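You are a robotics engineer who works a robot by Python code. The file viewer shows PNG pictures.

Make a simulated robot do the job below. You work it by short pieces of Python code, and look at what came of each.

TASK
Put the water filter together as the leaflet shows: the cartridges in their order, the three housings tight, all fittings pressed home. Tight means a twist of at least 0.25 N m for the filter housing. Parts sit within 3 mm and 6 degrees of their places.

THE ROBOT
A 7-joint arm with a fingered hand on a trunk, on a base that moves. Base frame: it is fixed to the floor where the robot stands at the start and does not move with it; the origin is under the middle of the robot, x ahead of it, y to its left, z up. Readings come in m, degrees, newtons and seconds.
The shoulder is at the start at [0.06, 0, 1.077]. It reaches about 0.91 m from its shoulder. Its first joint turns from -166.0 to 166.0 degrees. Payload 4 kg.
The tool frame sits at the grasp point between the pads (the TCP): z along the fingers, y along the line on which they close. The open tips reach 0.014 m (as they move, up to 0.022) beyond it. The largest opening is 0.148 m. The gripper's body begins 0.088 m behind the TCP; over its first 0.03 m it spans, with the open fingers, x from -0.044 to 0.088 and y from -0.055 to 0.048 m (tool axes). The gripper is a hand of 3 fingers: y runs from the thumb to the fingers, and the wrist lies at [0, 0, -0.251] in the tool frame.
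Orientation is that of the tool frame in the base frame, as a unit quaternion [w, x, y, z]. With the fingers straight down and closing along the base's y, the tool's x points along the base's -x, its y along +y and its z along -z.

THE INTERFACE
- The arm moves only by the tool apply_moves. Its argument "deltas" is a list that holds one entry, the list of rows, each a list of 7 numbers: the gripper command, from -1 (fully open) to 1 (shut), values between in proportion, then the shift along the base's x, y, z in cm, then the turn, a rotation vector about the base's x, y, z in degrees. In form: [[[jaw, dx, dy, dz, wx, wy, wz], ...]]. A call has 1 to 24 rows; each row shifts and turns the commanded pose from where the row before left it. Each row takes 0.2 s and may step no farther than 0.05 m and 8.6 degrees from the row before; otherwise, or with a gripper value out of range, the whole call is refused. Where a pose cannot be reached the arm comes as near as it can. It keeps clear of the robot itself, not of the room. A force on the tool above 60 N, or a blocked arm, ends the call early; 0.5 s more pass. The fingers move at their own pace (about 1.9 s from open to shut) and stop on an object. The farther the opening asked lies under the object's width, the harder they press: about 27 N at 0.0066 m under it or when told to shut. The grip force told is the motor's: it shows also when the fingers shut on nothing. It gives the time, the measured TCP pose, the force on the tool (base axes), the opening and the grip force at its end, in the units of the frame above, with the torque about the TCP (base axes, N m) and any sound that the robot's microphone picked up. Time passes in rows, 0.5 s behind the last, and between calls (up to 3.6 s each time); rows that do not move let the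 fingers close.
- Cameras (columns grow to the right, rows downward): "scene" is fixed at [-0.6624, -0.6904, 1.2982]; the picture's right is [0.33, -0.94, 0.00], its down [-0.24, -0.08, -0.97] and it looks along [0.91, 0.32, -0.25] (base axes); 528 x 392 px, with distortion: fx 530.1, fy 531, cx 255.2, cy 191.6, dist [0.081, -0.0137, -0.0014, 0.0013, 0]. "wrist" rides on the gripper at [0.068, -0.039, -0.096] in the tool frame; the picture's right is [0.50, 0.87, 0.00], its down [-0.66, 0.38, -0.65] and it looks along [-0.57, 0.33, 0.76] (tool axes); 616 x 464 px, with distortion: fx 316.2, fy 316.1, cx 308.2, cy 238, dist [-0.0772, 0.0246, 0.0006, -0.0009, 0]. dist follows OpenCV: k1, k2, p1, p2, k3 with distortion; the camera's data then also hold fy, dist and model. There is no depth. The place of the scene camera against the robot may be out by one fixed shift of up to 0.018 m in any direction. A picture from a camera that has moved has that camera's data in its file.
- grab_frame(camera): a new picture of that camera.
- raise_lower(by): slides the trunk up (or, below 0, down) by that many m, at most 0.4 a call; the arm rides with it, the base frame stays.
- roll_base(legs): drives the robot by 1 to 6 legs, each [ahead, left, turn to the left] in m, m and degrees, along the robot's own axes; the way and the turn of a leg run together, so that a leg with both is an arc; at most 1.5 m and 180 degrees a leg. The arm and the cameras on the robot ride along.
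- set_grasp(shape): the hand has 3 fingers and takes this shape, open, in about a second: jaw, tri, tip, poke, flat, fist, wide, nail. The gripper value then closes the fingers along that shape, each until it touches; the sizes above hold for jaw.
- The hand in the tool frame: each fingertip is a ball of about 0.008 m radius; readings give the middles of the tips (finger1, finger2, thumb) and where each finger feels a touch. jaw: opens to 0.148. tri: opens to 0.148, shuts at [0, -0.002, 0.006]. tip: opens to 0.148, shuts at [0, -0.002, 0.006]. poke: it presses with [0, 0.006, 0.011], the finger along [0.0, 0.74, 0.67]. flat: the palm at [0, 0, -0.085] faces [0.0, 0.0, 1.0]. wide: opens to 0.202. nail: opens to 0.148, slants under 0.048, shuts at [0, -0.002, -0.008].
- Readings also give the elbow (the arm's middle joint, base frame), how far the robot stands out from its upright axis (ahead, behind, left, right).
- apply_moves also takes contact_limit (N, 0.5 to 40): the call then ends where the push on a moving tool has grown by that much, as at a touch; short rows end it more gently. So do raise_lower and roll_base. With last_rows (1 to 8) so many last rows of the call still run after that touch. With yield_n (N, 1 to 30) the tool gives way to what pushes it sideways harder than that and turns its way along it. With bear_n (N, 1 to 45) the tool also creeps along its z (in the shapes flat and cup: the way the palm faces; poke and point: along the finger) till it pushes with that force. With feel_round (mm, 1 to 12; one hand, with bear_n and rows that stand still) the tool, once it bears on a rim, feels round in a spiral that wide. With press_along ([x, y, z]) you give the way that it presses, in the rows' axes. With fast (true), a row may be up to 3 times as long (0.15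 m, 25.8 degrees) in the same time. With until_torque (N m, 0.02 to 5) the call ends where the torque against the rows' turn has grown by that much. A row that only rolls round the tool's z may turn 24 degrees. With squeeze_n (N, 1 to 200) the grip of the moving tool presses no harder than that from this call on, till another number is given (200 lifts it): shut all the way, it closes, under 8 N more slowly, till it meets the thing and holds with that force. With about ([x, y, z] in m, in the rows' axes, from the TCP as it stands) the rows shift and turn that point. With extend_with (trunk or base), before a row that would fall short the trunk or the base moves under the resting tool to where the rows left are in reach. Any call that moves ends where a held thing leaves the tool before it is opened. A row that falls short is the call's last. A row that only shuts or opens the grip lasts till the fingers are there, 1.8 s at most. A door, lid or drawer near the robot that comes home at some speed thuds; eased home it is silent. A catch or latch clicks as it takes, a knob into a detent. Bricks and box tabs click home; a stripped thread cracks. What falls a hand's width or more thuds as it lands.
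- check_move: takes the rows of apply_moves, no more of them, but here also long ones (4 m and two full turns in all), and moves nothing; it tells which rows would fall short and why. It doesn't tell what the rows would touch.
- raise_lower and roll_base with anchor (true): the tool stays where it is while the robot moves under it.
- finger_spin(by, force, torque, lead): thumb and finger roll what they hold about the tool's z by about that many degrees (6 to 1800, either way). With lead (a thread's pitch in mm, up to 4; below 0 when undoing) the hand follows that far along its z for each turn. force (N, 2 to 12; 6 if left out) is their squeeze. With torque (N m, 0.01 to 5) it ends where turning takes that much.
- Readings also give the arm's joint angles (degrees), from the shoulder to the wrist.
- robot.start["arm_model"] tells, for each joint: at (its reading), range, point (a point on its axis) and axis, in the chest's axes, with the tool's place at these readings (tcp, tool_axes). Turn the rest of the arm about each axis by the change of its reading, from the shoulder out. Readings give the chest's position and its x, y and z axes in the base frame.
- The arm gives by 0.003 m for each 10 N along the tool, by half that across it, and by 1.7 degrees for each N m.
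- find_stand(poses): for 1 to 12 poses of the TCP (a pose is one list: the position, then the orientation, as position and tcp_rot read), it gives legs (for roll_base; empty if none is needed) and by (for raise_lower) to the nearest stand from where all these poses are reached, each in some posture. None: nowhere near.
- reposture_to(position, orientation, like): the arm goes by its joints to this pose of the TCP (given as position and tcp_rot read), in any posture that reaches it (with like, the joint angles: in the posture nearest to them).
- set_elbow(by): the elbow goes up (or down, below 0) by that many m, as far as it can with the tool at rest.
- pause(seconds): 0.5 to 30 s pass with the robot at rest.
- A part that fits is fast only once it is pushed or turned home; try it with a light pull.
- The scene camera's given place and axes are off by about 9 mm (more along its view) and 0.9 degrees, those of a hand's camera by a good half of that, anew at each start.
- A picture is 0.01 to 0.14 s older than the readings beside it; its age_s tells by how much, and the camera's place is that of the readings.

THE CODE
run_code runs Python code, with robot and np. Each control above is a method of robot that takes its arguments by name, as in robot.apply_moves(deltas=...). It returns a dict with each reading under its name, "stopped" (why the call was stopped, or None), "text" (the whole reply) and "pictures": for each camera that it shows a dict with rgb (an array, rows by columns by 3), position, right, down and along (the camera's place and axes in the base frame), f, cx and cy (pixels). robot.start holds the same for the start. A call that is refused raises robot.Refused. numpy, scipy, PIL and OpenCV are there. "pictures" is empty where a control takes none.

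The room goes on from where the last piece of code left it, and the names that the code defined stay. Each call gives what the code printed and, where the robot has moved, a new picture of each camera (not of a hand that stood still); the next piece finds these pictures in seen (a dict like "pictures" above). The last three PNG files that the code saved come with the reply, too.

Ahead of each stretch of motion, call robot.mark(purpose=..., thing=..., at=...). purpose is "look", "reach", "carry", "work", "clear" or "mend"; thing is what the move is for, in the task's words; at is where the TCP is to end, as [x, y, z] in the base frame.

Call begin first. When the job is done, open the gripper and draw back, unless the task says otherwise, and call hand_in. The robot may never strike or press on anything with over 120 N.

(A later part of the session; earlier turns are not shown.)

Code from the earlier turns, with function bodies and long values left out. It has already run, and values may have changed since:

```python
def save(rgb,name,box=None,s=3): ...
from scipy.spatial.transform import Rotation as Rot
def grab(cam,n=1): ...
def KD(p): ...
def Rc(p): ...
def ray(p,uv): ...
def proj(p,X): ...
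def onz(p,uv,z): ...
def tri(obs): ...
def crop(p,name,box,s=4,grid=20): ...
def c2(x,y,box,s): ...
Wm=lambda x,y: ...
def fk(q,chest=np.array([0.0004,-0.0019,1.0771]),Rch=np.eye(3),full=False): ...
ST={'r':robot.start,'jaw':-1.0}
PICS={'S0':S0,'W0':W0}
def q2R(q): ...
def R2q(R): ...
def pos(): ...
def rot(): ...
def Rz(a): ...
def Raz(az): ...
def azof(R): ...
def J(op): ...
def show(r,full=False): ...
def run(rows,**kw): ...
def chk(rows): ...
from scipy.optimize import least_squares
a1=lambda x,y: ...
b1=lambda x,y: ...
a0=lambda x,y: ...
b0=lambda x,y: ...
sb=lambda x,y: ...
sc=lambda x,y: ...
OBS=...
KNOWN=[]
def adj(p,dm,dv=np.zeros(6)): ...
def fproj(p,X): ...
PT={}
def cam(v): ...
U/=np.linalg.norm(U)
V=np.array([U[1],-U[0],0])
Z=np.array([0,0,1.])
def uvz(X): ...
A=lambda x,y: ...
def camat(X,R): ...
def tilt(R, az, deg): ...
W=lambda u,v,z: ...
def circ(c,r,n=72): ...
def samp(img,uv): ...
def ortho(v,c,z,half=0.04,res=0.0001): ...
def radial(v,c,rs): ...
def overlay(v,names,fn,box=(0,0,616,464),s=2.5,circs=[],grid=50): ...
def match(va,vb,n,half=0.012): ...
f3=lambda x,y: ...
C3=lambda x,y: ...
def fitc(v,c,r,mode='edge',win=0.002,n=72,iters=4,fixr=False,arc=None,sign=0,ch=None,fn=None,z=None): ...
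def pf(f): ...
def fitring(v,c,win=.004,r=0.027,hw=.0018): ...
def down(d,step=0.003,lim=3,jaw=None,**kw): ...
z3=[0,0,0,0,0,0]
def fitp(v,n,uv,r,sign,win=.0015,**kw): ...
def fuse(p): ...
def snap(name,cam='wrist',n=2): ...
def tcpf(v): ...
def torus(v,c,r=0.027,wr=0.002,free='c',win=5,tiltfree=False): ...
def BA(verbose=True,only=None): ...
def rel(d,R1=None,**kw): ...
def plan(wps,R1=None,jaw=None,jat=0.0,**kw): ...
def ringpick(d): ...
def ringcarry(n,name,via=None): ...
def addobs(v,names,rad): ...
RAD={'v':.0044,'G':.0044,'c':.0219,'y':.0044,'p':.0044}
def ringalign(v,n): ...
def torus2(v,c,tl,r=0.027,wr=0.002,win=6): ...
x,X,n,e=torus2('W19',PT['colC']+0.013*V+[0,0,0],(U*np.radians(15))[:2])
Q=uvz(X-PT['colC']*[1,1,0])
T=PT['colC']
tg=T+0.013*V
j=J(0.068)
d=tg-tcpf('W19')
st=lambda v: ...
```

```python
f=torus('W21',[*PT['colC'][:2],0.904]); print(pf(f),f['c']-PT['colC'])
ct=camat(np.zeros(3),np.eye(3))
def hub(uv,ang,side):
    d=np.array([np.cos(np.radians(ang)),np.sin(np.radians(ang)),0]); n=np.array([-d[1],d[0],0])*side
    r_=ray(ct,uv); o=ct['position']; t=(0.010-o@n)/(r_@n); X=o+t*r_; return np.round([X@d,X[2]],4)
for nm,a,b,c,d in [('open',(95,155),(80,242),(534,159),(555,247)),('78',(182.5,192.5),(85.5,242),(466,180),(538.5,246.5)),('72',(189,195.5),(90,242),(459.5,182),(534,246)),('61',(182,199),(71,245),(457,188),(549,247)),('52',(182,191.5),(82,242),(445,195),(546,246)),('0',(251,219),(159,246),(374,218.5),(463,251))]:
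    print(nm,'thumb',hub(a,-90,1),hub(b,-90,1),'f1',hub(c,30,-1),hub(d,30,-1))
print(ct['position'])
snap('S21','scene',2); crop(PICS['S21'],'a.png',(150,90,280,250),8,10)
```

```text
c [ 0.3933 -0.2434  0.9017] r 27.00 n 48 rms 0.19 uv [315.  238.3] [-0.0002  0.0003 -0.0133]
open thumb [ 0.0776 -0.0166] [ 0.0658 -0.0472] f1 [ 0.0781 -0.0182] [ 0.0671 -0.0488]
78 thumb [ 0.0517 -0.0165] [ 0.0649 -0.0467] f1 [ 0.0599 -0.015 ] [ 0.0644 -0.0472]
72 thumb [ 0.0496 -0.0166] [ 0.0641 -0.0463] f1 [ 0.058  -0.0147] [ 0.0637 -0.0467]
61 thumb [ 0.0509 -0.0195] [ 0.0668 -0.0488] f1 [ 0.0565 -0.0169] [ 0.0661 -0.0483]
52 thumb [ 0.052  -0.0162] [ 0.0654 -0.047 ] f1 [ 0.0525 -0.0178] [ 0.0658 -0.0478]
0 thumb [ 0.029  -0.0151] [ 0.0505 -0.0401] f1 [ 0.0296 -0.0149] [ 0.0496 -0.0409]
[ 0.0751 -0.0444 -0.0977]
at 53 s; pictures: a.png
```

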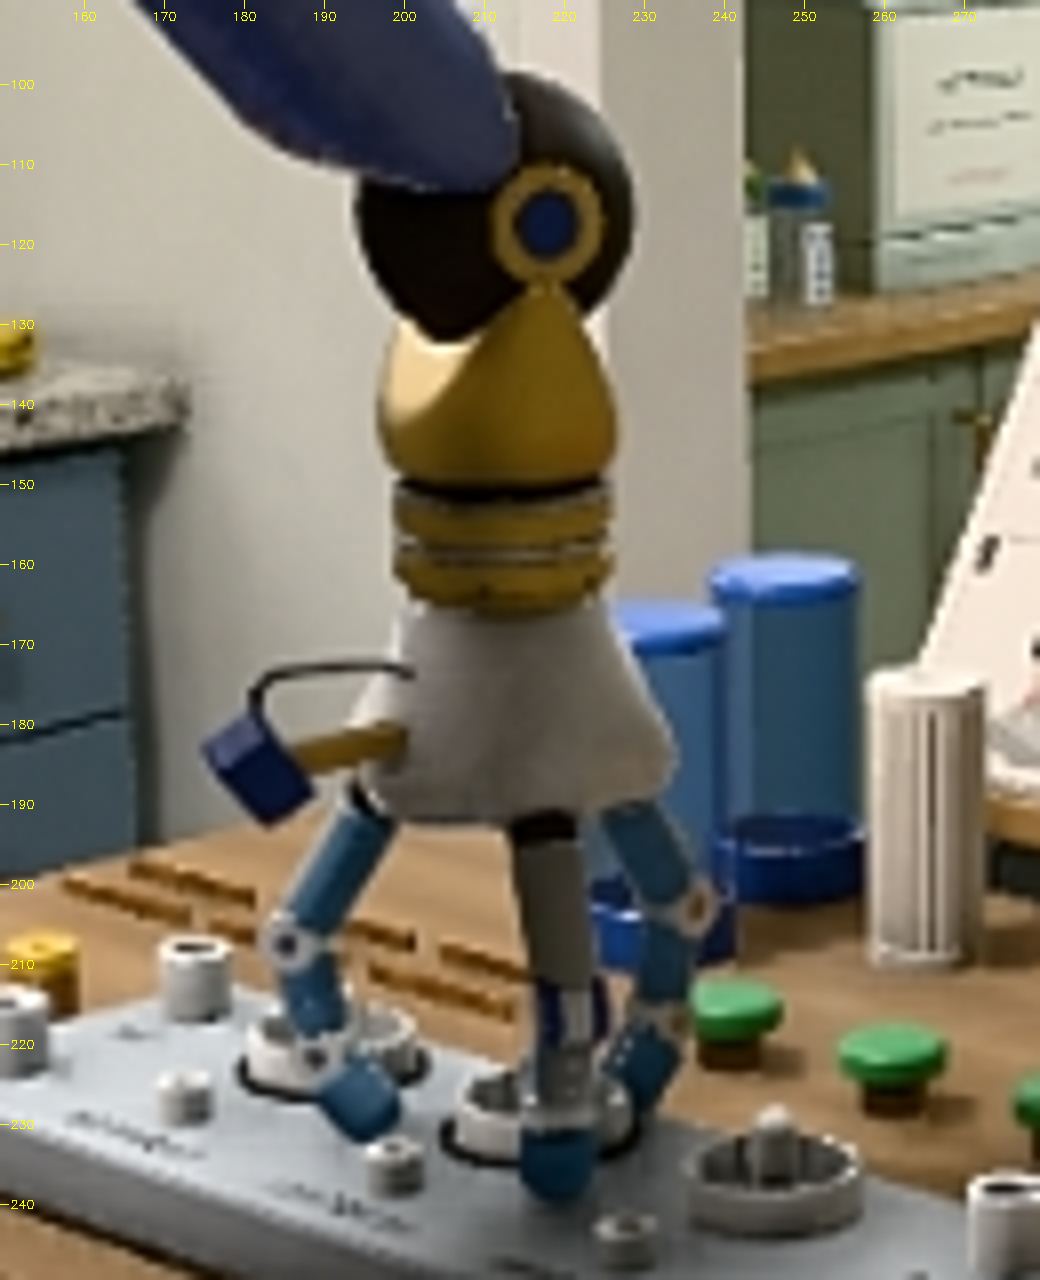

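```python
def hand(op,shape='nail'):
    o=[0,.052,.061,.072,.148]
    if shape=='nail':
        tip=(np.interp(op,o,[.007,.0325,.039,.044,.082]),np.interp(op,o,[-.006,-.006,-.001,.006,.006])); dis=(np.interp(op,o,[.029,.052,.0565,.058,.078]),-.016); kn=(np.interp(op,o,[.05,.0655,.0665,.064,.067]),np.interp(op,o,[-.04,-.047,-.048,-.047,-.048]))
    else:
        tip=(op/2+.008,.006); dis=(np.interp(op,[0,.072,.148],[.022,.058,.078]),-.016); kn=(np.interp(op,[0,.072,.148],[.045,.064,.067]),np.interp(op,[0,.072],[-.04,-.047]))
    S=[];L=[]
    for a,nm in ((30,'f1'),(150,'f2'),(-90,'th')):
        d=np.array([np.cos(np.radians(a)),np.sin(np.radians(a))])
        ch=[(np.array((.037,-.098)),.016),(np.array((.037,-.088)),.012),(np.array(kn),.0125),(np.array(dis),.0105),(np.array(tip),.009)]
        for i,((p,r0),(q,r1)) in enumerate(zip(ch[:-1],ch[1:])):
            for t in np.linspace(0,1,5):
                x=p+(q-p)*t; S.append([*(d*x[0]),x[1],r0+(r1-r0)*t]); L.append(nm+['base','prox','mid','tip'][i])
    for a in range(0,360,30): S.append([.026*np.cos(np.radians(a)),.026*np.sin(np.radians(a)),-.099,.014]); L.append('palm')
    S.append([0,0,-.099,.014]);L.append('palm')
    for z in (-.125,-.15,-.18,-.21,-.25): S.append([0,0,z,.038 if z>-.24 else .045]);L.append('wrist')
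    S.append([.078,-.045,-.103,.02]);L.append('cam'); S.append([.055,-.032,-.103,.012]);L.append('cam')
    return np.array(S),L
ZT=0.8712; ZP=0.902
PT.setdefault('faucet',np.array([0.342,-0.600,0.99])); PT.setdefault('elbow',np.array([0.563,0.062,0.915]))
OB={}
def setob(n,X,r,top=None): OB[n]=(np.array(X[:2],float),r,X[2] if top is None else top)
def initobs():
    for n in ('white','black','orange'): setob(n,PT[n],.0205)
    for n in ('h1','h2','h3'): setob(n,PT[n],.030,PT[n][2]+.002)
    for n in ('g1','g2','g3'): setob(n,PT[n],.017)
    for n in ('r1','r2','r3'): setob(n,PT[n],.0085)
    for n in ('purple','yellow','IN','OUT','GP'): setob(n,PT[n],.0115)
    for n in ('vS','vC','vM'): setob(n,PT[n],.0085)
    for n in 'SCM': setob('col'+n,PT['col'+n],.024); setob('sp'+n,PT['sp'+n],.0065,.929)
    setob('gauge',PT['gauge'],.021); setob('elbow',PT['elbow'],.03); setob('faucet',PT['faucet'],.02); setob('spout',PT['faucet']-.035*V,.025)
initobs()
def clear1(X,R,op,shape,skip=(),held=None):
    S,L=hand(op,shape)
    if held is not None: S=np.r_[S,held]; L=L+['held']*len(held)
    P=X+S[:,:3]@R.T; out={}
    for n,(c,r,top) in OB.items():
        if n in skip: continue
        dr=np.linalg.norm(P[:,:2]-c,axis=1)-r; dz=P[:,2]-top
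        d=np.where((dr<0)&(dz<0),np.maximum(dr,dz),np.hypot(np.maximum(dr,0),np.maximum(dz,0)))-S[:,3]; k=d.argmin(); out[n]=(d[k],L[k])
    q=uvz(P); du=np.maximum(np.abs(q[:,0]+.065)-.195,0); dv=np.maximum(np.abs(q[:,1]-.433)-.064,0)
    d=np.hypot(np.hypot(du,dv),np.maximum(q[:,2]-ZP,0))-S[:,3]; k=d.argmin(); out['plate']=(d[k],L[k])
    d=q[:,2]-ZT-S[:,3]; k=d.argmin(); out['table']=(d[k],L[k])
    d=(0.862+(q[:,2]-.89)*.55-q[:,1])*.87-S[:,3]; k=d.argmin(); out['leaflet']=(d[k],L[k])
    return out
def clearance(rows,skip=(),held=None,X=None,R=None,shape=None,top=5,op0=None):
    X=pos() if X is None else np.array(X,float); R=rot() if R is None else R; shape=shape or ST['r']['shape']; best={}; op=ST['r']['opening'] if op0 is None else op0
    for i,r_ in enumerate(rows):
        want=(1-r_[0])*.074 if held is None else op
        for s in range(4):
            X=X+np.array(r_[1:4])/400; R=Rot.from_rotvec(np.radians(r_[4:7])/4).as_matrix()@R; op+=np.clip(want-op,-.0035,.0035)
            for n,(d,l) in clear1(X,R,op,shape,skip,held).items():
                if n not in best or d<best[n][0]: best[n]=(d,l,i+1)
    o=sorted(best.items(),key=lambda kv:kv[1][0])[:top]; print('clearance mm:',', '.join('%s %.0f (%s, row %d)'%(n,d*1000,l,i) for n,(d,l,i) in o)); return o[0][1][0]
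Cc=PT['ringC']; p0=pos()
for az in (-60,-70,-80):
    rows=[st(.003*V+.003*Z)]+plan([p0+.003*V+[0,0,.05],[Cc[0]+.01,Cc[1]+.06,1.0],[Cc[0]+.003,Cc[1]-.003,0.96],[Cc[0],Cc[1],0.895]],Raz(az),jaw=J(0.061),jat=.3,v=0.045,rad=.05,rotspan=(.15,.7),p0=p0+.003*V+.003*Z); print(az,len(rows),chk(rows)); clearance(rows,skip=['colC'])
```

```text
-60 14 every row is in reach
clearance mm: plate 0 (f2tip, row 1), table 16 (f1tip, row 14), spC 17 (f2tip, row 1), orange 17 (cam, row 14), colM 24 (thtip, row 1)
-70 14 every row is in reach
clearance mm: plate 0 (f2tip, row 1), orange 14 (thprox, row 14), table 16 (f1tip, row 14), spC 17 (f2tip, row 1), colM 24 (thtip, row 1)
-80 16 every row is in reach
clearance mm: plate 0 (f2tip, row 1), orange 6 (thprox, row 16), table 16 (f1tip, row 16), spC 17 (f2tip, row 1), colM 24 (thtip, row 1)
at 53 s; pictures: scene, wrist
```

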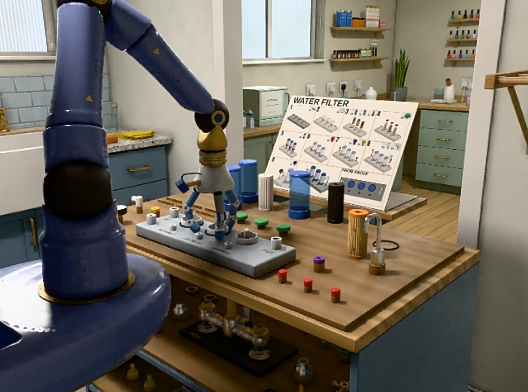

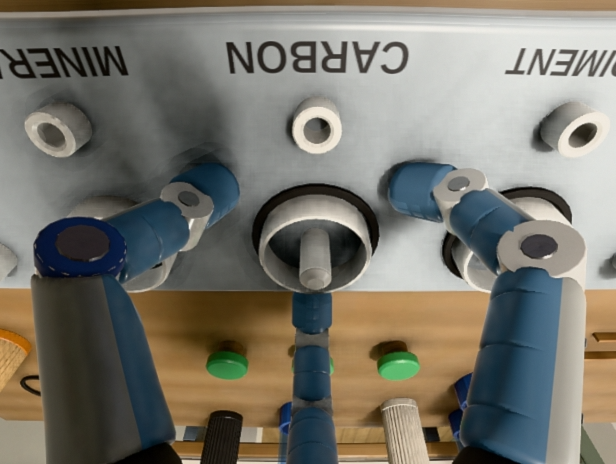

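```python
for v,arc in (('W6',(-30,75)),('W12',(-30,70)),('W18',(75,150))):
    print(v,pf(fitc(v,[*PT['orange'][:2],ZT],.020,win=.004,arc=arc,fixr=True,ch=[-.8,.5,.5],sign=1)))
az=-68
print({k:(round(v_[0]*1000),v_[1]) for k,v_ in clear1(np.array([Cc[0],Cc[1],.875]),Raz(az),.055,'nail').items() if v_[0]<.04})
robot.mark(purpose='reach',thing='third O-ring',at=[float(Cc[0]),float(Cc[1]),0.876])
rows=[st(.003*V+.003*Z)]+plan([p0+.003*V+[0,0,.05],[Cc[0]+.01,Cc[1]+.06,1.0],[Cc[0]+.003,Cc[1]-.003,0.96],[Cc[0],Cc[1],0.897]],Raz(az),jaw=J(0.061),jat=.3,v=0.045,rad=.05,rotspan=(.15,.7),p0=p0+.003*V+.003*Z)
r=run(rows); snap('W22')
f=torus('W22',Cc,free='r'); print(pf(f),f['c']-tcpf('W22'))
```

```text
W6 c [ 0.4192 -0.5545  0.8712] r 20.00 n 21 rms 0.11 uv [71.  51.5]
W12 c [ 0.4191 -0.5547  0.8712] r 20.00 n 19 rms 0.08 uv [25.2 68.9]
W18 c [ 0.4192 -0.555   0.8712] r 20.00 n 7 rms 0.13 uv [184.1 272.8]
{'orange': (16, 'thprox'), 'table': (-1, 'f1tip')}
t 56.1 pos [0.5036, -0.607, 0.8995] az -68.1 tilt 0.4 F [0.5, -1.1, 0.3] T [-0.01, 0.02, -0.03] op 0.0584 gf 0.1 stopped None
    fingertips: [[0.0328, 0.0189, -0.0018], [-0.0331, 0.0194, 0.0005], [-0.0006, -0.0383, -0.0012]]
    joint angles: [10.2, 72.7, -51.5, 34.5, 48.6, 85.1, -52.0]
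    joints allow a turn about the tool's z of: [220.0, -120.0]
c [ 0.5033 -0.6069  0.8733] r 26.94 n 88 rms 0.11 uv [311.7 205.3] [-0.0007 -0.     -0.0248]
at 56 s; pictures: scene, wrist
```

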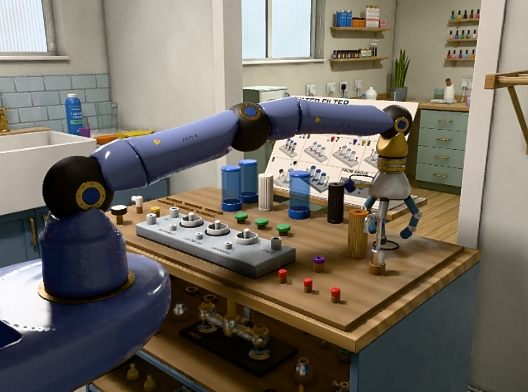

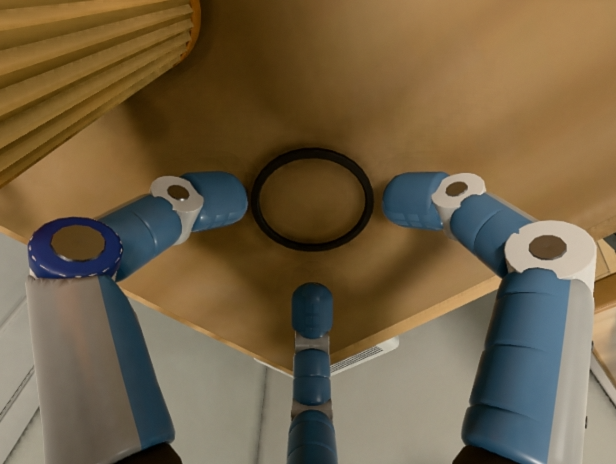

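```python
OBS['W22']={'ringC':f['uv']}; PT['orange'][:2]=[0.4192,-0.5547]; KNOWN+= [('orange',0,0.4192,.0007),('orange',1,-0.5547,.0007)]; setob('orange',PT['orange'],.0205)
d=f['c']-tcpf('W22'); j=ST['jaw']
r=run([[j,d[0]*100,d[1]*100,-1.0,0,0,0]]+[[j,0,0,-0.25,0,0,0]]*5,contact_limit=3)
r=run([[J(0.0572)]+z3]*2+[[J(0.054)]+z3]*5,squeeze_n=6,bear_n=6)
```

```text
t 58.0 pos [0.5027, -0.6078, 0.8799] az -68.0 tilt 0.2 F [0.0, -0.1, 1.6] T [-0.02, 0.07, -0.03] op 0.0606 gf 0.0 stopped stopped in row 6: the force on the tool changed by as much as was asked; the commanded pose now lies on the row's line, as far along as the tool got
    fingertips: [[0.0328, 0.0189, -0.0018], [-0.034, 0.0187, -0.0007], [0.0006, -0.0391, 0.0004]]
    touch: [-, [-0.0311, 0.0196, 0.0086], [-0.0011, -0.0398, 0.0084]]
    joint angles: [9.9, 73.7, -50.8, 36.0, 48.5, 82.8, -52.6]
    joints allow a turn about the tool's z of: [230.0, -120.0]
    stopped in row 6: the force on the tool changed by as much as was asked; the commanded pose now lies on the row's line, as far along as the tool got
t 60.7 pos [0.5027, -0.6071, 0.878] az -68.0 tilt 0.2 F [-0.3, -1.0, 5.4] T [-0.02, 0.01, 0.02] op 0.0551 gf 4.2 stopped None
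    mean force: [0.24, -0.09, 4.1]
    fingertips: [[0.029, 0.0154, -0.0035], [-0.0291, 0.0159, -0.0022], [0.0003, -0.0338, -0.0032]]
    touch: [[0.0235, 0.0136, 0.0018], [-0.0234, 0.0151, 0.0036], [0.0009, -0.0296, 0.0033]]
    joint angles: [9.7, 73.7, -50.6, 36.6, 48.4, 82.3, -52.8]
    joints allow a turn about the tool's z of: [230.0, -120.0]
at 61 s; pictures: scene, wrist
```

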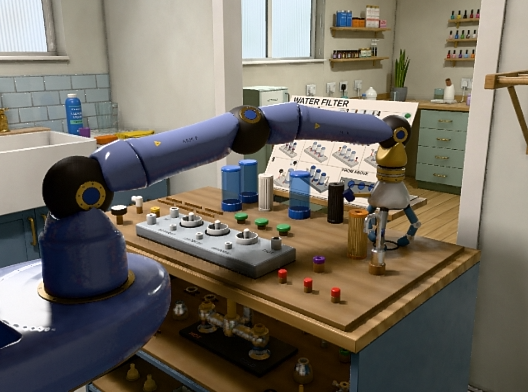

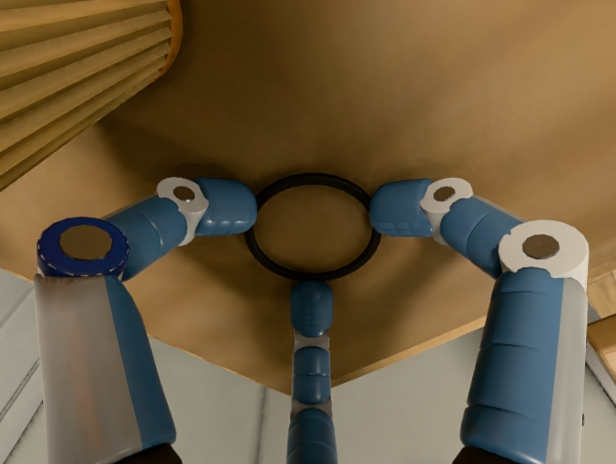

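```python
T=PT['colM']; p0=pos(); j=ST['jaw']
rows=[[j,0,0,0.4,0,0,0],[j,0,0,0.9,0,0,0]]+plan([[p0[0],p0[1],0.985],[p0[0]-.01,p0[1]+.07,0.995],[T[0],T[1],0.965],[T[0],T[1],0.938]],Raz(-24),v=0.045,rad=.04,p0=p0+[0,0,.0115],rotspan=(.3,.9)); print(len(rows),chk(rows))
c=clearance(rows,skip=['spM'],held=np.c_[circ([0,0,.004],.027,12),np.full(12,.002)])
robot.mark(purpose='carry',thing='third O-ring',at=[float(T[0]),float(T[1]),0.909])
r=run(rows); snap('W23'); d=ringalign('W23','M')
```

```text
14 every row is in reach
clearance mm: table 2 (held, row 1), orange 14 (thprox, row 1), colM 19 (held, row 14), vM 28 (held, row 14), plate 32 (held, row 14)
t 61.8 pos [0.5016, -0.6072, 0.8874] az -68.0 tilt 0.2 F [-0.1, -0.1, -0.7] T [0.03, 0.02, -0.02] op 0.053 gf 0.0 stopped stopped in row 4: the held thing left the tool; the commanded pose is now the measured one
    fingertips: [[0.0298, 0.0178, -0.0054], [-0.0296, 0.0175, -0.005], [0.0003, -0.0338, -0.0042]]
    joint angles: [10.0, 73.0, -50.3, 36.1, 47.7, 83.2, -52.5]
    joints allow a turn about the tool's z of: [230.0, -120.0]
    stopped in row 4: the held thing left the tool; the commanded pose is now the measured one
BA cost 39.4, largest change orange 0.9 mm w [-1.3 -5.4 -7.1] [-0.45 -0.13 -0.41]
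colM [ 0.3571 -0.3262  0.9149] [0.6 0.5 0.8] uvz [-0.1552  0.4581  0.9149]
c [ 0.5018 -0.6075  0.8736] r 27.00 n 80 rms 0.11 uv [313.9 220.7] [0.0001 0.0003 0.0136]
d [-0.1447  0.2814  0.0414]
at 62 s; pictures: scene, wrist
```

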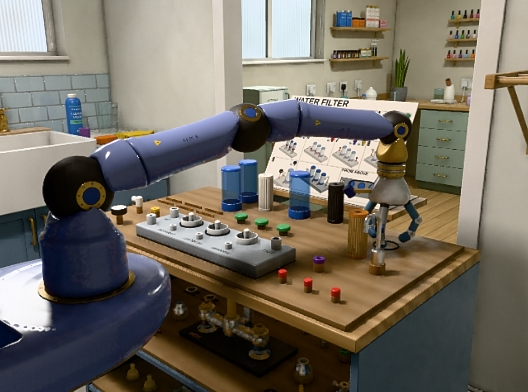

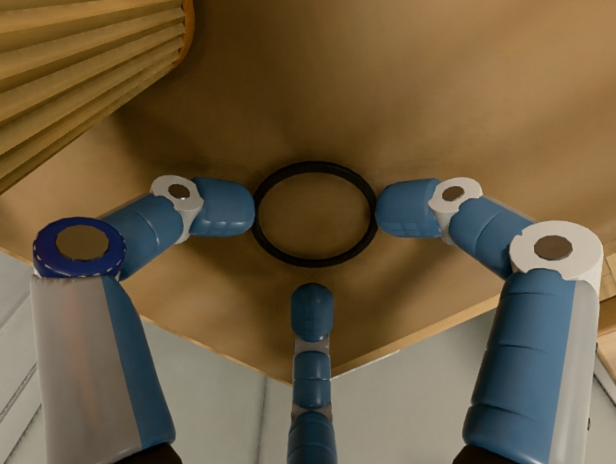

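```python
robot.mark(purpose='mend',thing='third O-ring',at=[float(Cc[0]),float(Cc[1]),0.875])
j=ST['jaw']; print(j,J(.054))
r=run([[j,0,0,-0.5,0,0,0]]+[[j,0,0,-0.2,0,0,0]]*6,contact_limit=4)
r=run([[j]+z3]*2+[[J(0.0495)]+z3]*3,squeeze_n=5,bear_n=4)
```

```text
0.2702702702702703 0.2702702702702703
t 63.6 pos [0.5018, -0.6085, 0.8753] az -68.0 tilt 0.2 F [0.5, 0.2, 1.6] T [-0.03, 0.0, -0.01] op 0.053 gf 0.1 stopped stopped in row 7: the force on the tool changed by as much as was asked; the commanded pose now lies on the row's line, as far along as the tool got
    fingertips: [[0.0298, 0.0178, -0.0054], [-0.0296, 0.0175, -0.005], [0.0003, -0.0338, -0.0042]]
    touch: [-, [-0.0264, 0.0163, 0.0038], [-0.0022, -0.0304, 0.0039]]
    joint angles: [9.7, 73.4, -49.7, 37.3, 47.6, 81.8, -52.8]
    joints allow a turn about the tool's z of: [230.0, -120.0]
    stopped in row 7: the force on the tool changed by as much as was asked; the commanded pose now lies on the row's line, as far along as the tool got
t 65.0 pos [0.5018, -0.6086, 0.8749] az -68.0 tilt 0.2 F [-0.4, -1.1, 4.5] T [0.01, 0.02, 0.03] op 0.0522 gf 4.9 stopped None
    mean force: [-0.05, -0.47, 3.6]
    fingertips: [[0.0293, 0.0159, -0.0048], [-0.0284, 0.0167, -0.0045], [-0.0002, -0.033, -0.0056]]
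    touch: [[0.0252, 0.0153, -0.0001], [-0.0237, 0.0151, 0.0], [0.0002, -0.0285, 0.0001]]
    joint angles: [9.7, 73.5, -49.7, 37.2, 47.6, 81.7, -52.8]
    joints allow a turn about the tool's z of: [230.0, -120.0]
at 65 s; pictures: scene, wrist
```

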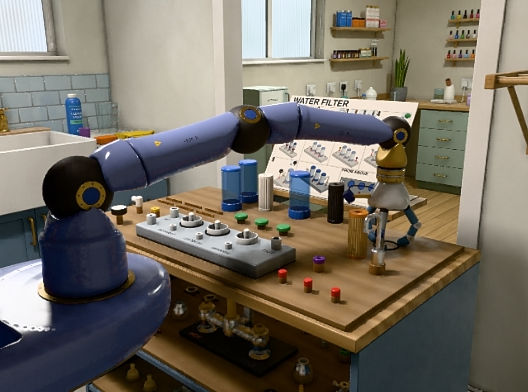

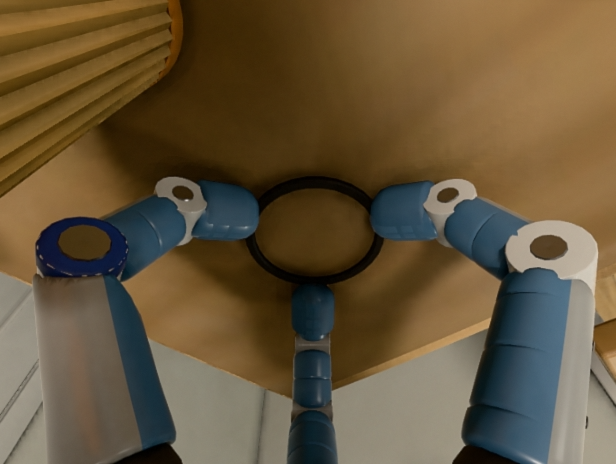

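```python
p0=pos(); j=ST['jaw']
rows=[[j,0,0,0.4,0,0,0],[j,0,0,0.9,0,0,0]]+plan([[p0[0],p0[1],0.985],[p0[0]-.01,p0[1]+.07,0.995],[T[0],T[1],0.965],[T[0],T[1],0.938]],Raz(-24),v=0.045,rad=.04,p0=p0+[0,0,.0115],rotspan=(.3,.9))
robot.mark(purpose='carry',thing='third O-ring',at=[float(T[0]),float(T[1]),0.907])
r=run(rows); snap('W24',n=1)
if not r['stopped']: d=ringalign('W24','M')
```

```text
t 68.3 pos [0.3547, -0.3247, 0.9399] az -24.2 tilt 0.1 F [-0.2, -0.2, -0.7] T [0.0, 0.01, -0.01] op 0.0521 gf 4.7 stopped None
    fingertips: [[0.0277, 0.0161, -0.0061], [-0.0277, 0.0156, -0.0051], [-0.0004, -0.0324, -0.0058]]
    touch: [[0.0231, 0.0178, 0.0015], [-0.0232, 0.0179, 0.0029], [-0.0004, -0.0278, 0.0024]]
    joint angles: [-42.6, 19.5, -59.0, 125.3, 22.9, 46.7, -90.2]
    joints allow a turn about the tool's z of: [310.0, -90.0]
  + vC c [ 0.3411 -0.2217  0.9128] r 4.33 n 72 rms 0.07 uv [547.9  89.6] [-1.2 -0.5  0. ]
  + vM c [ 0.305  -0.3038  0.9128] r 4.39 n 72 rms 0.05 uv [312.8  84.7] [-1.2 -0.4  0. ]
  + colM c [ 0.3564 -0.3266  0.9149] r 22.08 n 54 rms 0.11 uv [312.1 210.4] [-0.7 -0.4  0. ]
BA cost 41.7, largest change vM 0.4 mm w [-1.2 -5.3 -7.1] [-0.43 -0.16 -0.39]
colM [ 0.3571 -0.3262  0.915 ] [0.5 0.4 0.8] uvz [-0.1552  0.4581  0.915 ]
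c [ 0.3558 -0.3248  0.9357] r 27.00 n 62 rms 0.20 uv [313.9 235.8] [-0.0007  0.0012  0.0038]
d [ 0.0013 -0.0014 -0.0207]
at 68 s; pictures: scene, wrist
```

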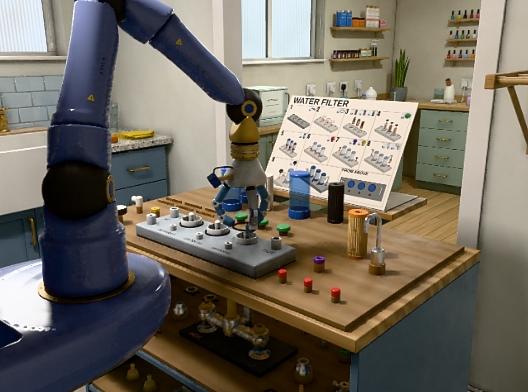

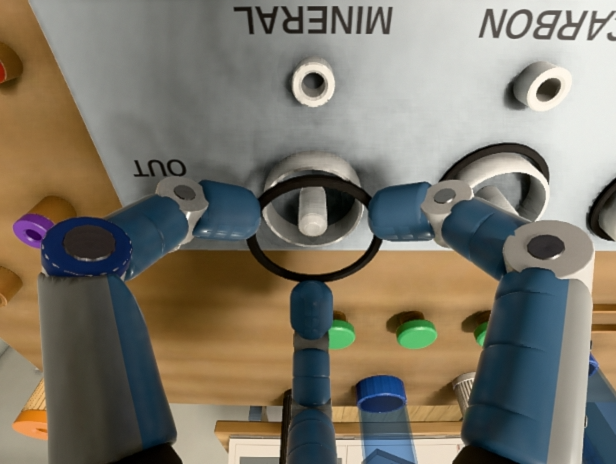

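```python
j=ST['jaw']
r=run([[j,d[0]*100,d[1]*100,-0.8,0,0,0]]+[[j,0,0,-0.4,0,0,0]]*7,contact_limit=6)
snap('W25',n=1)
```

```text
t 70.8 pos [0.3578, -0.3262, 0.9069] az -24.2 tilt 0.1 F [-0.4, 0.6, 0.7] T [0.03, -0.04, -0.03] op 0.0518 gf 4.6 stopped stopped in row 8: the force on the tool changed by as much as was asked; the commanded pose now lies on the row's line, as far along as the tool got
    fingertips: [[0.0276, 0.0141, -0.0058], [-0.0265, 0.0163, -0.0049], [-0.0004, -0.0324, -0.0058]]
    touch: [[0.0237, 0.0164, 0.0016], [-0.0231, 0.017, 0.0018], [0.0003, -0.028, 0.0014]]
    joint angles: [-36.7, 24.0, -53.0, 126.5, 28.7, 42.3, -95.0]
    joints allow a turn about the tool's z of: [300.0, -100.0]
    stopped in row 8: the force on the tool changed by as much as was asked; the commanded pose now lies on the row's line, as far along as the tool got
at 71 s; pictures: scene, wrist
```

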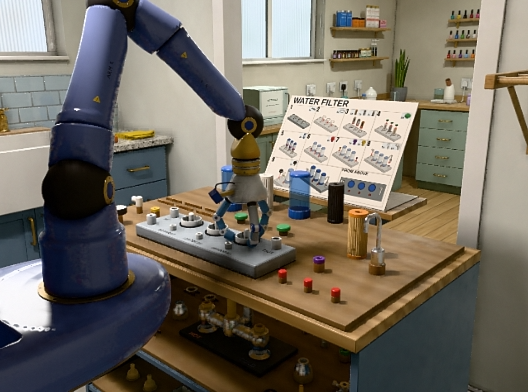

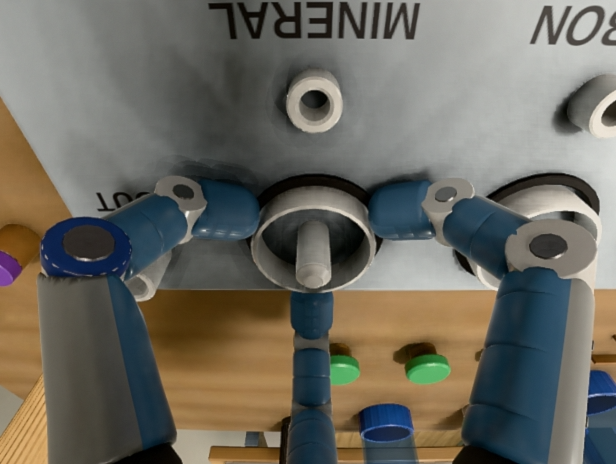

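```python
robot.mark(purpose='clear',thing='third O-ring',at=[0.357,-0.326,0.985])
r=run([[J(0.057),0,0,0.15,0,0,0],[J(0.057),0,0,0.2,0,0,0]])
r=show(robot.raise_lower(by=0.072)); print(r['trunk travel left (down, up)'])
robot.mark(purpose='reach',thing='sediment cartridge',at=[0.687,-0.266,0.953])
r=show(robot.set_grasp(shape='jaw')); ST['jaw']=-1
snap('W26',n=3)
for n in 'MCS':
    f=torus('W26',[*PT['col'+n][:2],0.904]); print(n,pf(f),f['c']-PT['col'+n])
overlay('W26',list(PT),'a.png')
```

```text
t 71.6 pos [0.359, -0.3245, 0.9107] az -24.2 tilt 0.1 F [-0.8, -0.4, 0.2] T [0.01, -0.03, -0.02] op 0.0543 gf 0.0 stopped None
    fingertips: [[0.0297, 0.0168, -0.003], [-0.0294, 0.017, -0.0029], [-0.0003, -0.0334, -0.0039]]
    joint angles: [-37.5, 23.5, -53.5, 126.4, 28.0, 42.6, -94.2]
    joints allow a turn about the tool's z of: [300.0, -100.0]
t 73.0 pos [0.3572, -0.3253, 0.9814] az -24.3 tilt 0.1 F [0.1, -0.9, 0.2] T [0.02, -0.01, -0.02] op 0.0565 gf 0.0 stopped None
    fingertips: [[0.0313, 0.0174, -0.0029], [-0.031, 0.0177, -0.0026], [0.0003, -0.0364, -0.0034]]
    joint angles: [-37.2, 23.6, -53.2, 126.5, 28.1, 42.5, -94.3]
[-0.584, 0.006]
t 73.9 pos [0.3575, -0.3253, 0.9817] az -24.2 tilt 0.1 F [0.5, 0.7, 0.3] T [-0.03, 0.0, -0.04] op 0.1393 gf 0.0 stopped None
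    fingertips: [[0.0692, 0.04, 0.0052], [-0.0692, 0.0401, 0.0058], [-0.0002, -0.0786, 0.0066]]
    joint angles: [-37.2, 23.6, -53.3, 126.5, 28.0, 42.5, -94.3]
M c [ 0.3574 -0.3259  0.9023] r 27.00 n 52 rms 0.11 uv [311.7 153.4] [ 0.0003  0.0003 -0.0127]
C c [ 0.3919 -0.2433  0.9037] r 27.00 n 42 rms 0.11 uv [459.3 153.6] [-0.0015  0.0007 -0.0113]
S c [ 0.433  -0.1572  0.8968] r 27.00 n 13 rms 0.04 uv [597.1 156. ] [ 0.0031  0.0046 -0.0182]
at 74 s; pictures: scene, wrist, a.png
```

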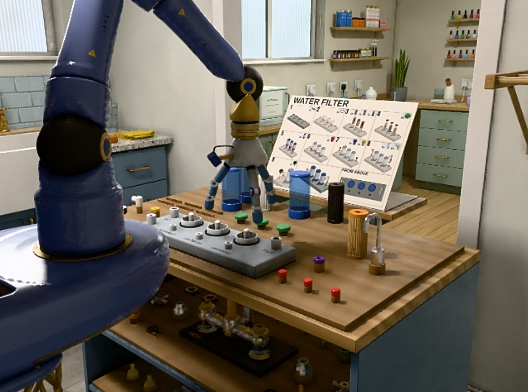

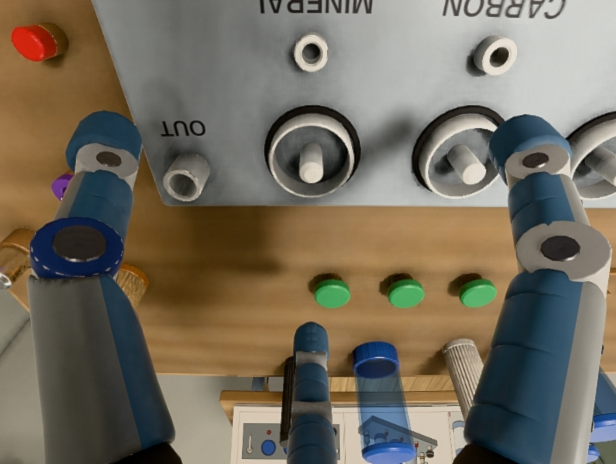

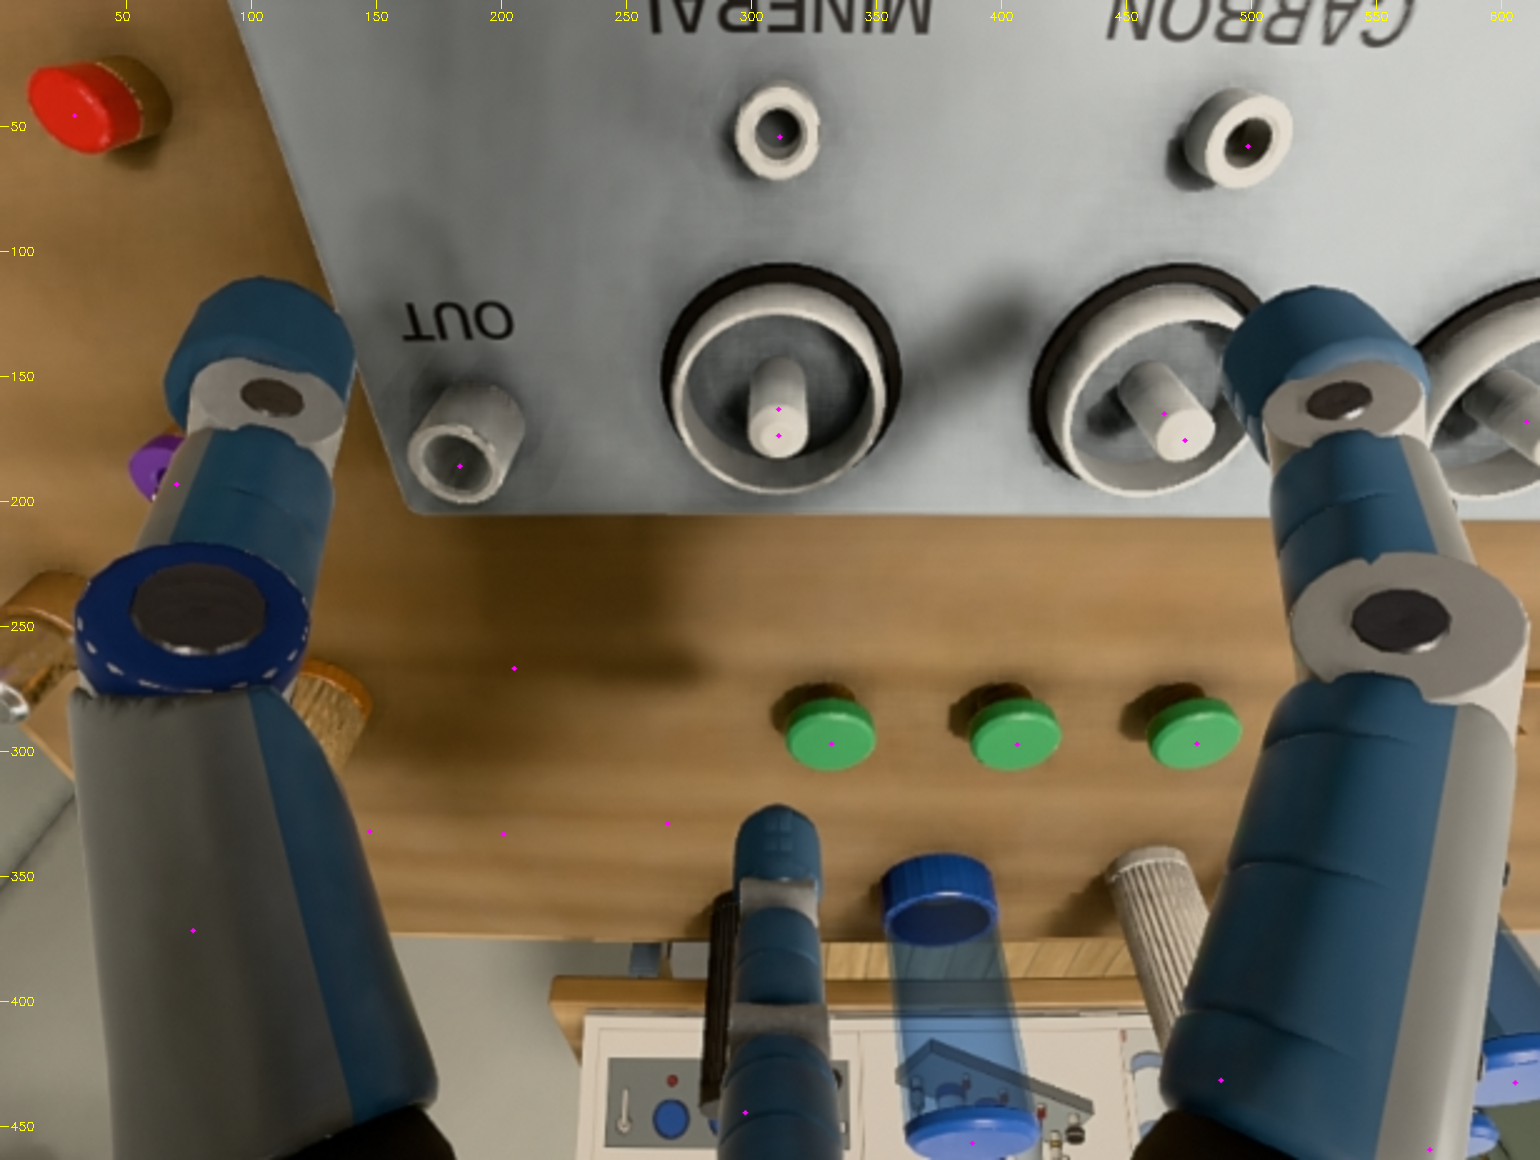

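```python
RAD.update(O=.0075,I=.0075)
addobs('W26',['vM','vC','colM'],RAD); print(pf(fitc('W26',PT['OUT'],.0075,sign=1,win=.002)))
X=PT['white']
rows=plan([[X[0]-.06,X[1]-.005,1.02],[X[0],X[1],0.998]],Raz(-15),jaw=J(0.062),v=0.045,rad=.05); print(len(rows),chk(rows)); c=clearance(rows)
assert c>0.008
r=run(rows); snap('W27'); overlay('W27',list(PT),'a.png',circs=[(X,.02)])
```

```text
+ vM c [ 0.3053 -0.3035  0.9128] r 4.39 n 71 rms 0.06 uv [310.9  53.4] [-0.5 -0.1  0. ]
  + vC c [ 0.3416 -0.2212  0.9128] r 4.35 n 72 rms 0.08 uv [498.7  57. ] [-0.5  0.   0. ]
  + colM c [ 0.3568 -0.3262  0.915 ] r 22.09 n 72 rms 0.11 uv [310.8 162.8] [-0.3  0.   0. ]
c [ 0.3356 -0.3988  0.9225] r 7.56 n 57 rms 0.15 uv [182.1 184.8]
10 every row is in reach
clearance mm: h1 14 (f1tip, row 10), white 17 (f2tip, row 10), h3 31 (thtip, row 10), spC 43 (f1tip, row 2), spM 49 (thtip, row 2)
t 76.5 pos [0.6877, -0.2673, 0.9985] az -14.9 tilt 0.4 F [0.6, 0.6, -1.1] T [0.0, -0.01, 0.0] op 0.0615 gf 0.1 stopped None
    fingertips: [[0.0336, 0.0188, 0.006], [-0.0344, 0.0184, 0.0058], [-0.0003, -0.0393, 0.0054]]
    joint angles: [-23.0, 66.2, -38.1, 37.6, 34.5, 83.4, -67.7]
    joints allow a turn about the tool's z of: [240.0, -110.0]
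at 77 s; pictures: scene, wrist, a.png
```

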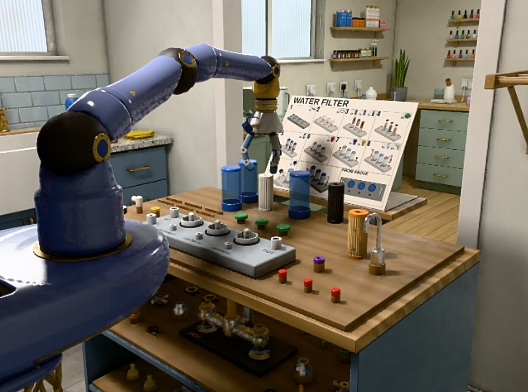

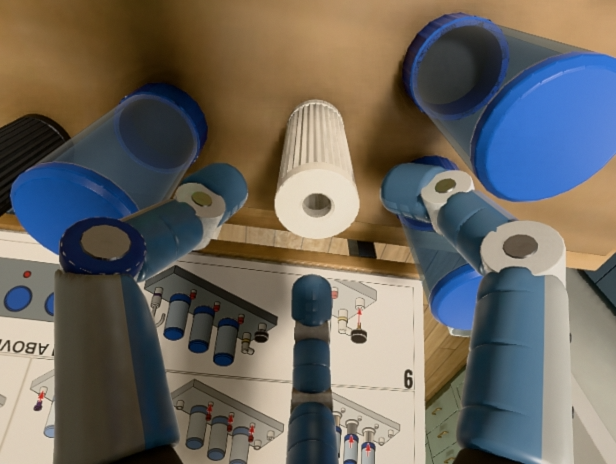

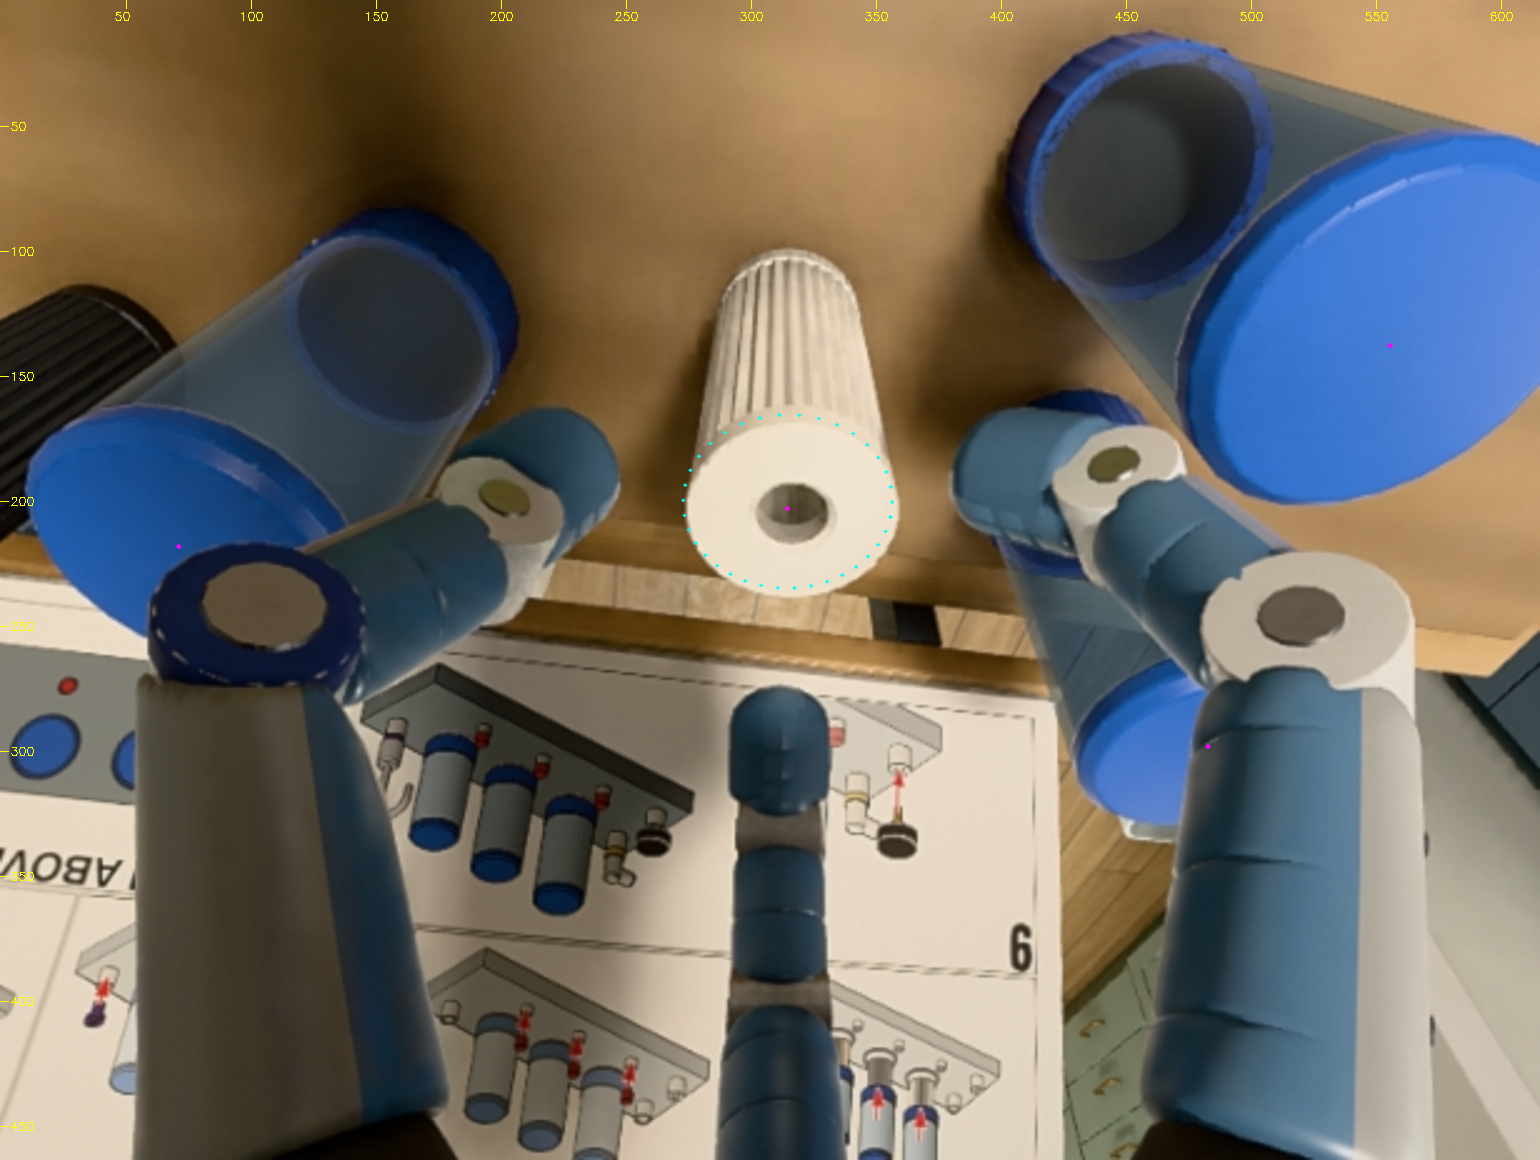

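```python
OBS['W26']['OUT']=fitc('W26',PT['OUT'],.0075,sign=1,win=.002)['uv']
f=fitc('W27',X+[.001,0.001,0],.02,sign=-1,win=.002,arc=(-125,95)); print(pf(f)); fh=fitc('W27',X+[.001,.001,0],.007,sign=1,win=.002); print(pf(fh))
OBS['W27']={'white':f['uv']}
for n,arc in (('h1',(-150,-30)),('h3',(170,330))):
    print(n,pf(fitc('W27',PT[n],.028,win=.003,arc=arc,ch=[-1,0,1],sign=-1)))
BA(False,['white']); X=PT['white']; initobs()
for az in range(-60,61,10):
    o=clear1(np.array([X[0],X[1],.960]),Raz(az),.058,'jaw',skip=['white']); print(az,sorted([(round(d*1000),n,l) for n,(d,l) in o.items()])[:3])
print(X-tcpf('W27'))
```

```text
c [ 0.6897 -0.2658  0.9711] r 20.49 n 43 rms 0.13 uv [316.5 206.2]
c [ 0.6892 -0.2658  0.9711] r 7.01 n 70 rms 0.10 uv [316.4 205.3]
h1 c [ 0.6685 -0.1731  0.9899] r 27.52 n 23 rms 0.10 uv [551.7 138.6]
h3 c [ 0.6595 -0.3668  0.9899] r 29.09 n 24 rms 0.19 uv [ 81.7 224.2]
BA cost 43.8, largest change h2 2.0 mm w [-1.1 -5.6 -7.2] [-0.53 -0.2  -0.37]
white [ 0.6894 -0.2659  0.971 ] [0.7 0.5 0.8] uvz [0.0336 0.7381 0.971 ]
-60 [(9, 'h2', 'f1mid'), (24, 'h1', 'f1mid'), (40, 'h3', 'f2mid')]
-50 [(15, 'h1', 'f1mid'), (15, 'h2', 'f1mid'), (50, 'h3', 'f2mid')]
-40 [(7, 'h1', 'f1mid'), (23, 'h2', 'f1mid'), (45, 'h3', 'thmid')]
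-30 [(1, 'h1', 'f1mid'), (32, 'h2', 'f1mid'), (35, 'h3', 'thmid')]
-20 [(-1, 'h1', 'f1mid'), (26, 'h3', 'thmid'), (42, 'h2', 'f1mid')]
-10 [(0, 'h1', 'f1mid'), (18, 'h3', 'thmid'), (47, 'h2', 'f2mid')]
0 [(5, 'h1', 'f1mid'), (12, 'h3', 'thmid'), (37, 'h2', 'f2mid')]
10 [(9, 'h3', 'thmid'), (12, 'h1', 'f1mid'), (27, 'h2', 'f2mid')]
20 [(10, 'h3', 'thmid'), (18, 'h2', 'f2mid'), (21, 'h1', 'f1mid')]
30 [(11, 'h2', 'f2mid'), (15, 'h3', 'thmid'), (31, 'h1', 'f1mid')]
40 [(7, 'h2', 'f2mid'), (22, 'h3', 'thmid'), (41, 'h1', 'f1mid')]
50 [(6, 'h2', 'f2mid'), (30, 'h3', 'thmid'), (34, 'h1', 'f2mid')]
60 [(9, 'h2', 'f2mid'), (24, 'h1', 'f2mid'), (40, 'h3', 'thmid')]
[ 0.0022  0.001  -0.0274]
at 77 s; pictures: none, as the robot has not moved
```

```python
d=X-tcpf('W27'); p0=pos()
rows=plan([[p0[0]+d[0],p0[1]+d[1],0.985],[p0[0]+d[0],p0[1]+d[1],0.958]],Raz(-50),jaw=J(0.056),v=0.02,rotspan=(0,.65)); print(len(rows),chk(rows)); c=clearance(rows); assert c>0.005
r=run(rows)
r=run([[1]+z3],squeeze_n=15); snap('W28')
```

```text
9 every row is in reach
clearance mm: white 6 (thtip, row 6), h1 12 (f1mid, row 4), h2 14 (f1mid, row 9), h3 32 (thtip, row 1), table 72 (f1tip, row 9)
t 78.8 pos [0.6899, -0.2651, 0.9574] az -49.9 tilt 0.3 F [0.5, 0.7, -0.7] T [-0.01, 0.02, -0.02] op 0.0568 gf 0.0 stopped None
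    fingertips: [[0.0314, 0.0178, 0.0067], [-0.0312, 0.0184, 0.0057], [0.0002, -0.0357, 0.0058]]
    joint angles: [-25.1, 69.1, -41.9, 40.9, 39.4, 79.1, -34.9]
    joints allow a turn about the tool's z of: [210.0, -150.0]
t 80.1 pos [0.69, -0.2648, 0.9573] az -49.9 tilt 0.2 F [-0.2, 0.2, 0.0] T [0.01, 0.01, 0.02] op 0.0366 gf 15.0 stopped None
    mean force: [-0.16, -0.12, 0.11]
    fingertips: [[0.0228, 0.0131, 0.0052], [-0.0227, 0.0136, 0.0052], [-0.0002, -0.0242, 0.0062]]
    touch: [[0.018, 0.0108, 0.0052], [-0.0179, 0.0116, 0.0051], [-0.0008, -0.0193, 0.0054]]
    joint angles: [-25.1, 69.1, -41.9, 40.9, 39.4, 79.0, -34.9]
    joints allow a turn about the tool's z of: [210.0, -150.0]
at 80 s; pictures: scene, wrist
```

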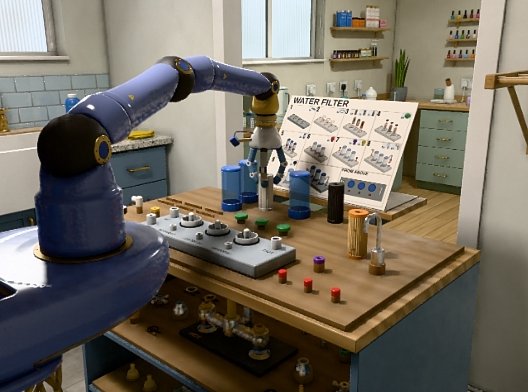

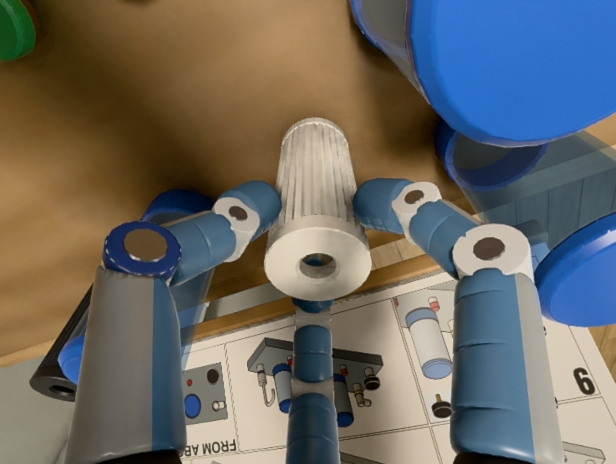

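```python
def cylheld(L0,L1,r): # spheres of a held cylinder between tool z L0 and L1
    return np.array([[*(p[:2]),z,.003] for z in np.linspace(L0+.003,L1-.003,6) for p in circ([0,0,0],r-.003,12)])
ft=fitc('W28',[*tcpf('W28')[:2],0.971],.0205,sign=-1,win=.002,arc=(-150,50)); print('top',pf(ft))
fb=fitc('W28',[*tcpf('W28')[:2],ZT],.0205,sign=-1,win=.002,arc=(70,190),fixr=True); print('bottom',pf(fb),tcpf('W28'))
LB=tcpf('W28')[2]-ZT; T=PT['spS']; p0=pos(); OB.pop('white')
rows=plan([[p0[0]-.005,p0[1],1.03],[T[0]+.1,T[1]-.07,1.04],[T[0],T[1],1.04],[T[0],T[1],0.936+LB]],Raz(-24),v=0.04,rad=.04,rotspan=(.35,.9)); print(len(rows),chk(rows)); c=clearance(rows,held=cylheld(-.014,LB,.0205),top=6)
robot.mark(purpose='carry',thing='sediment cartridge',at=[float(T[0]),float(T[1]),float(ZP+LB)])
```

```text
top c [ 0.6933 -0.2663  0.971 ] r 20.79 n 38 rms 0.12 uv [317.3 267.4]
bottom c [ 0.6924 -0.2657  0.8712] r 20.50 n 20 rms 0.09 uv [314.2 149.2] [ 0.6903 -0.2655  0.958 ]
11 every row is in reach
clearance mm: table 3 (held, row 1), spS 12 (held, row 11), h1 17 (f1prox, row 1), h2 18 (f1prox, row 1), colS 21 (held, row 11), plate 34 (held, row 11)
at 80 s; pictures: scene, wrist
```

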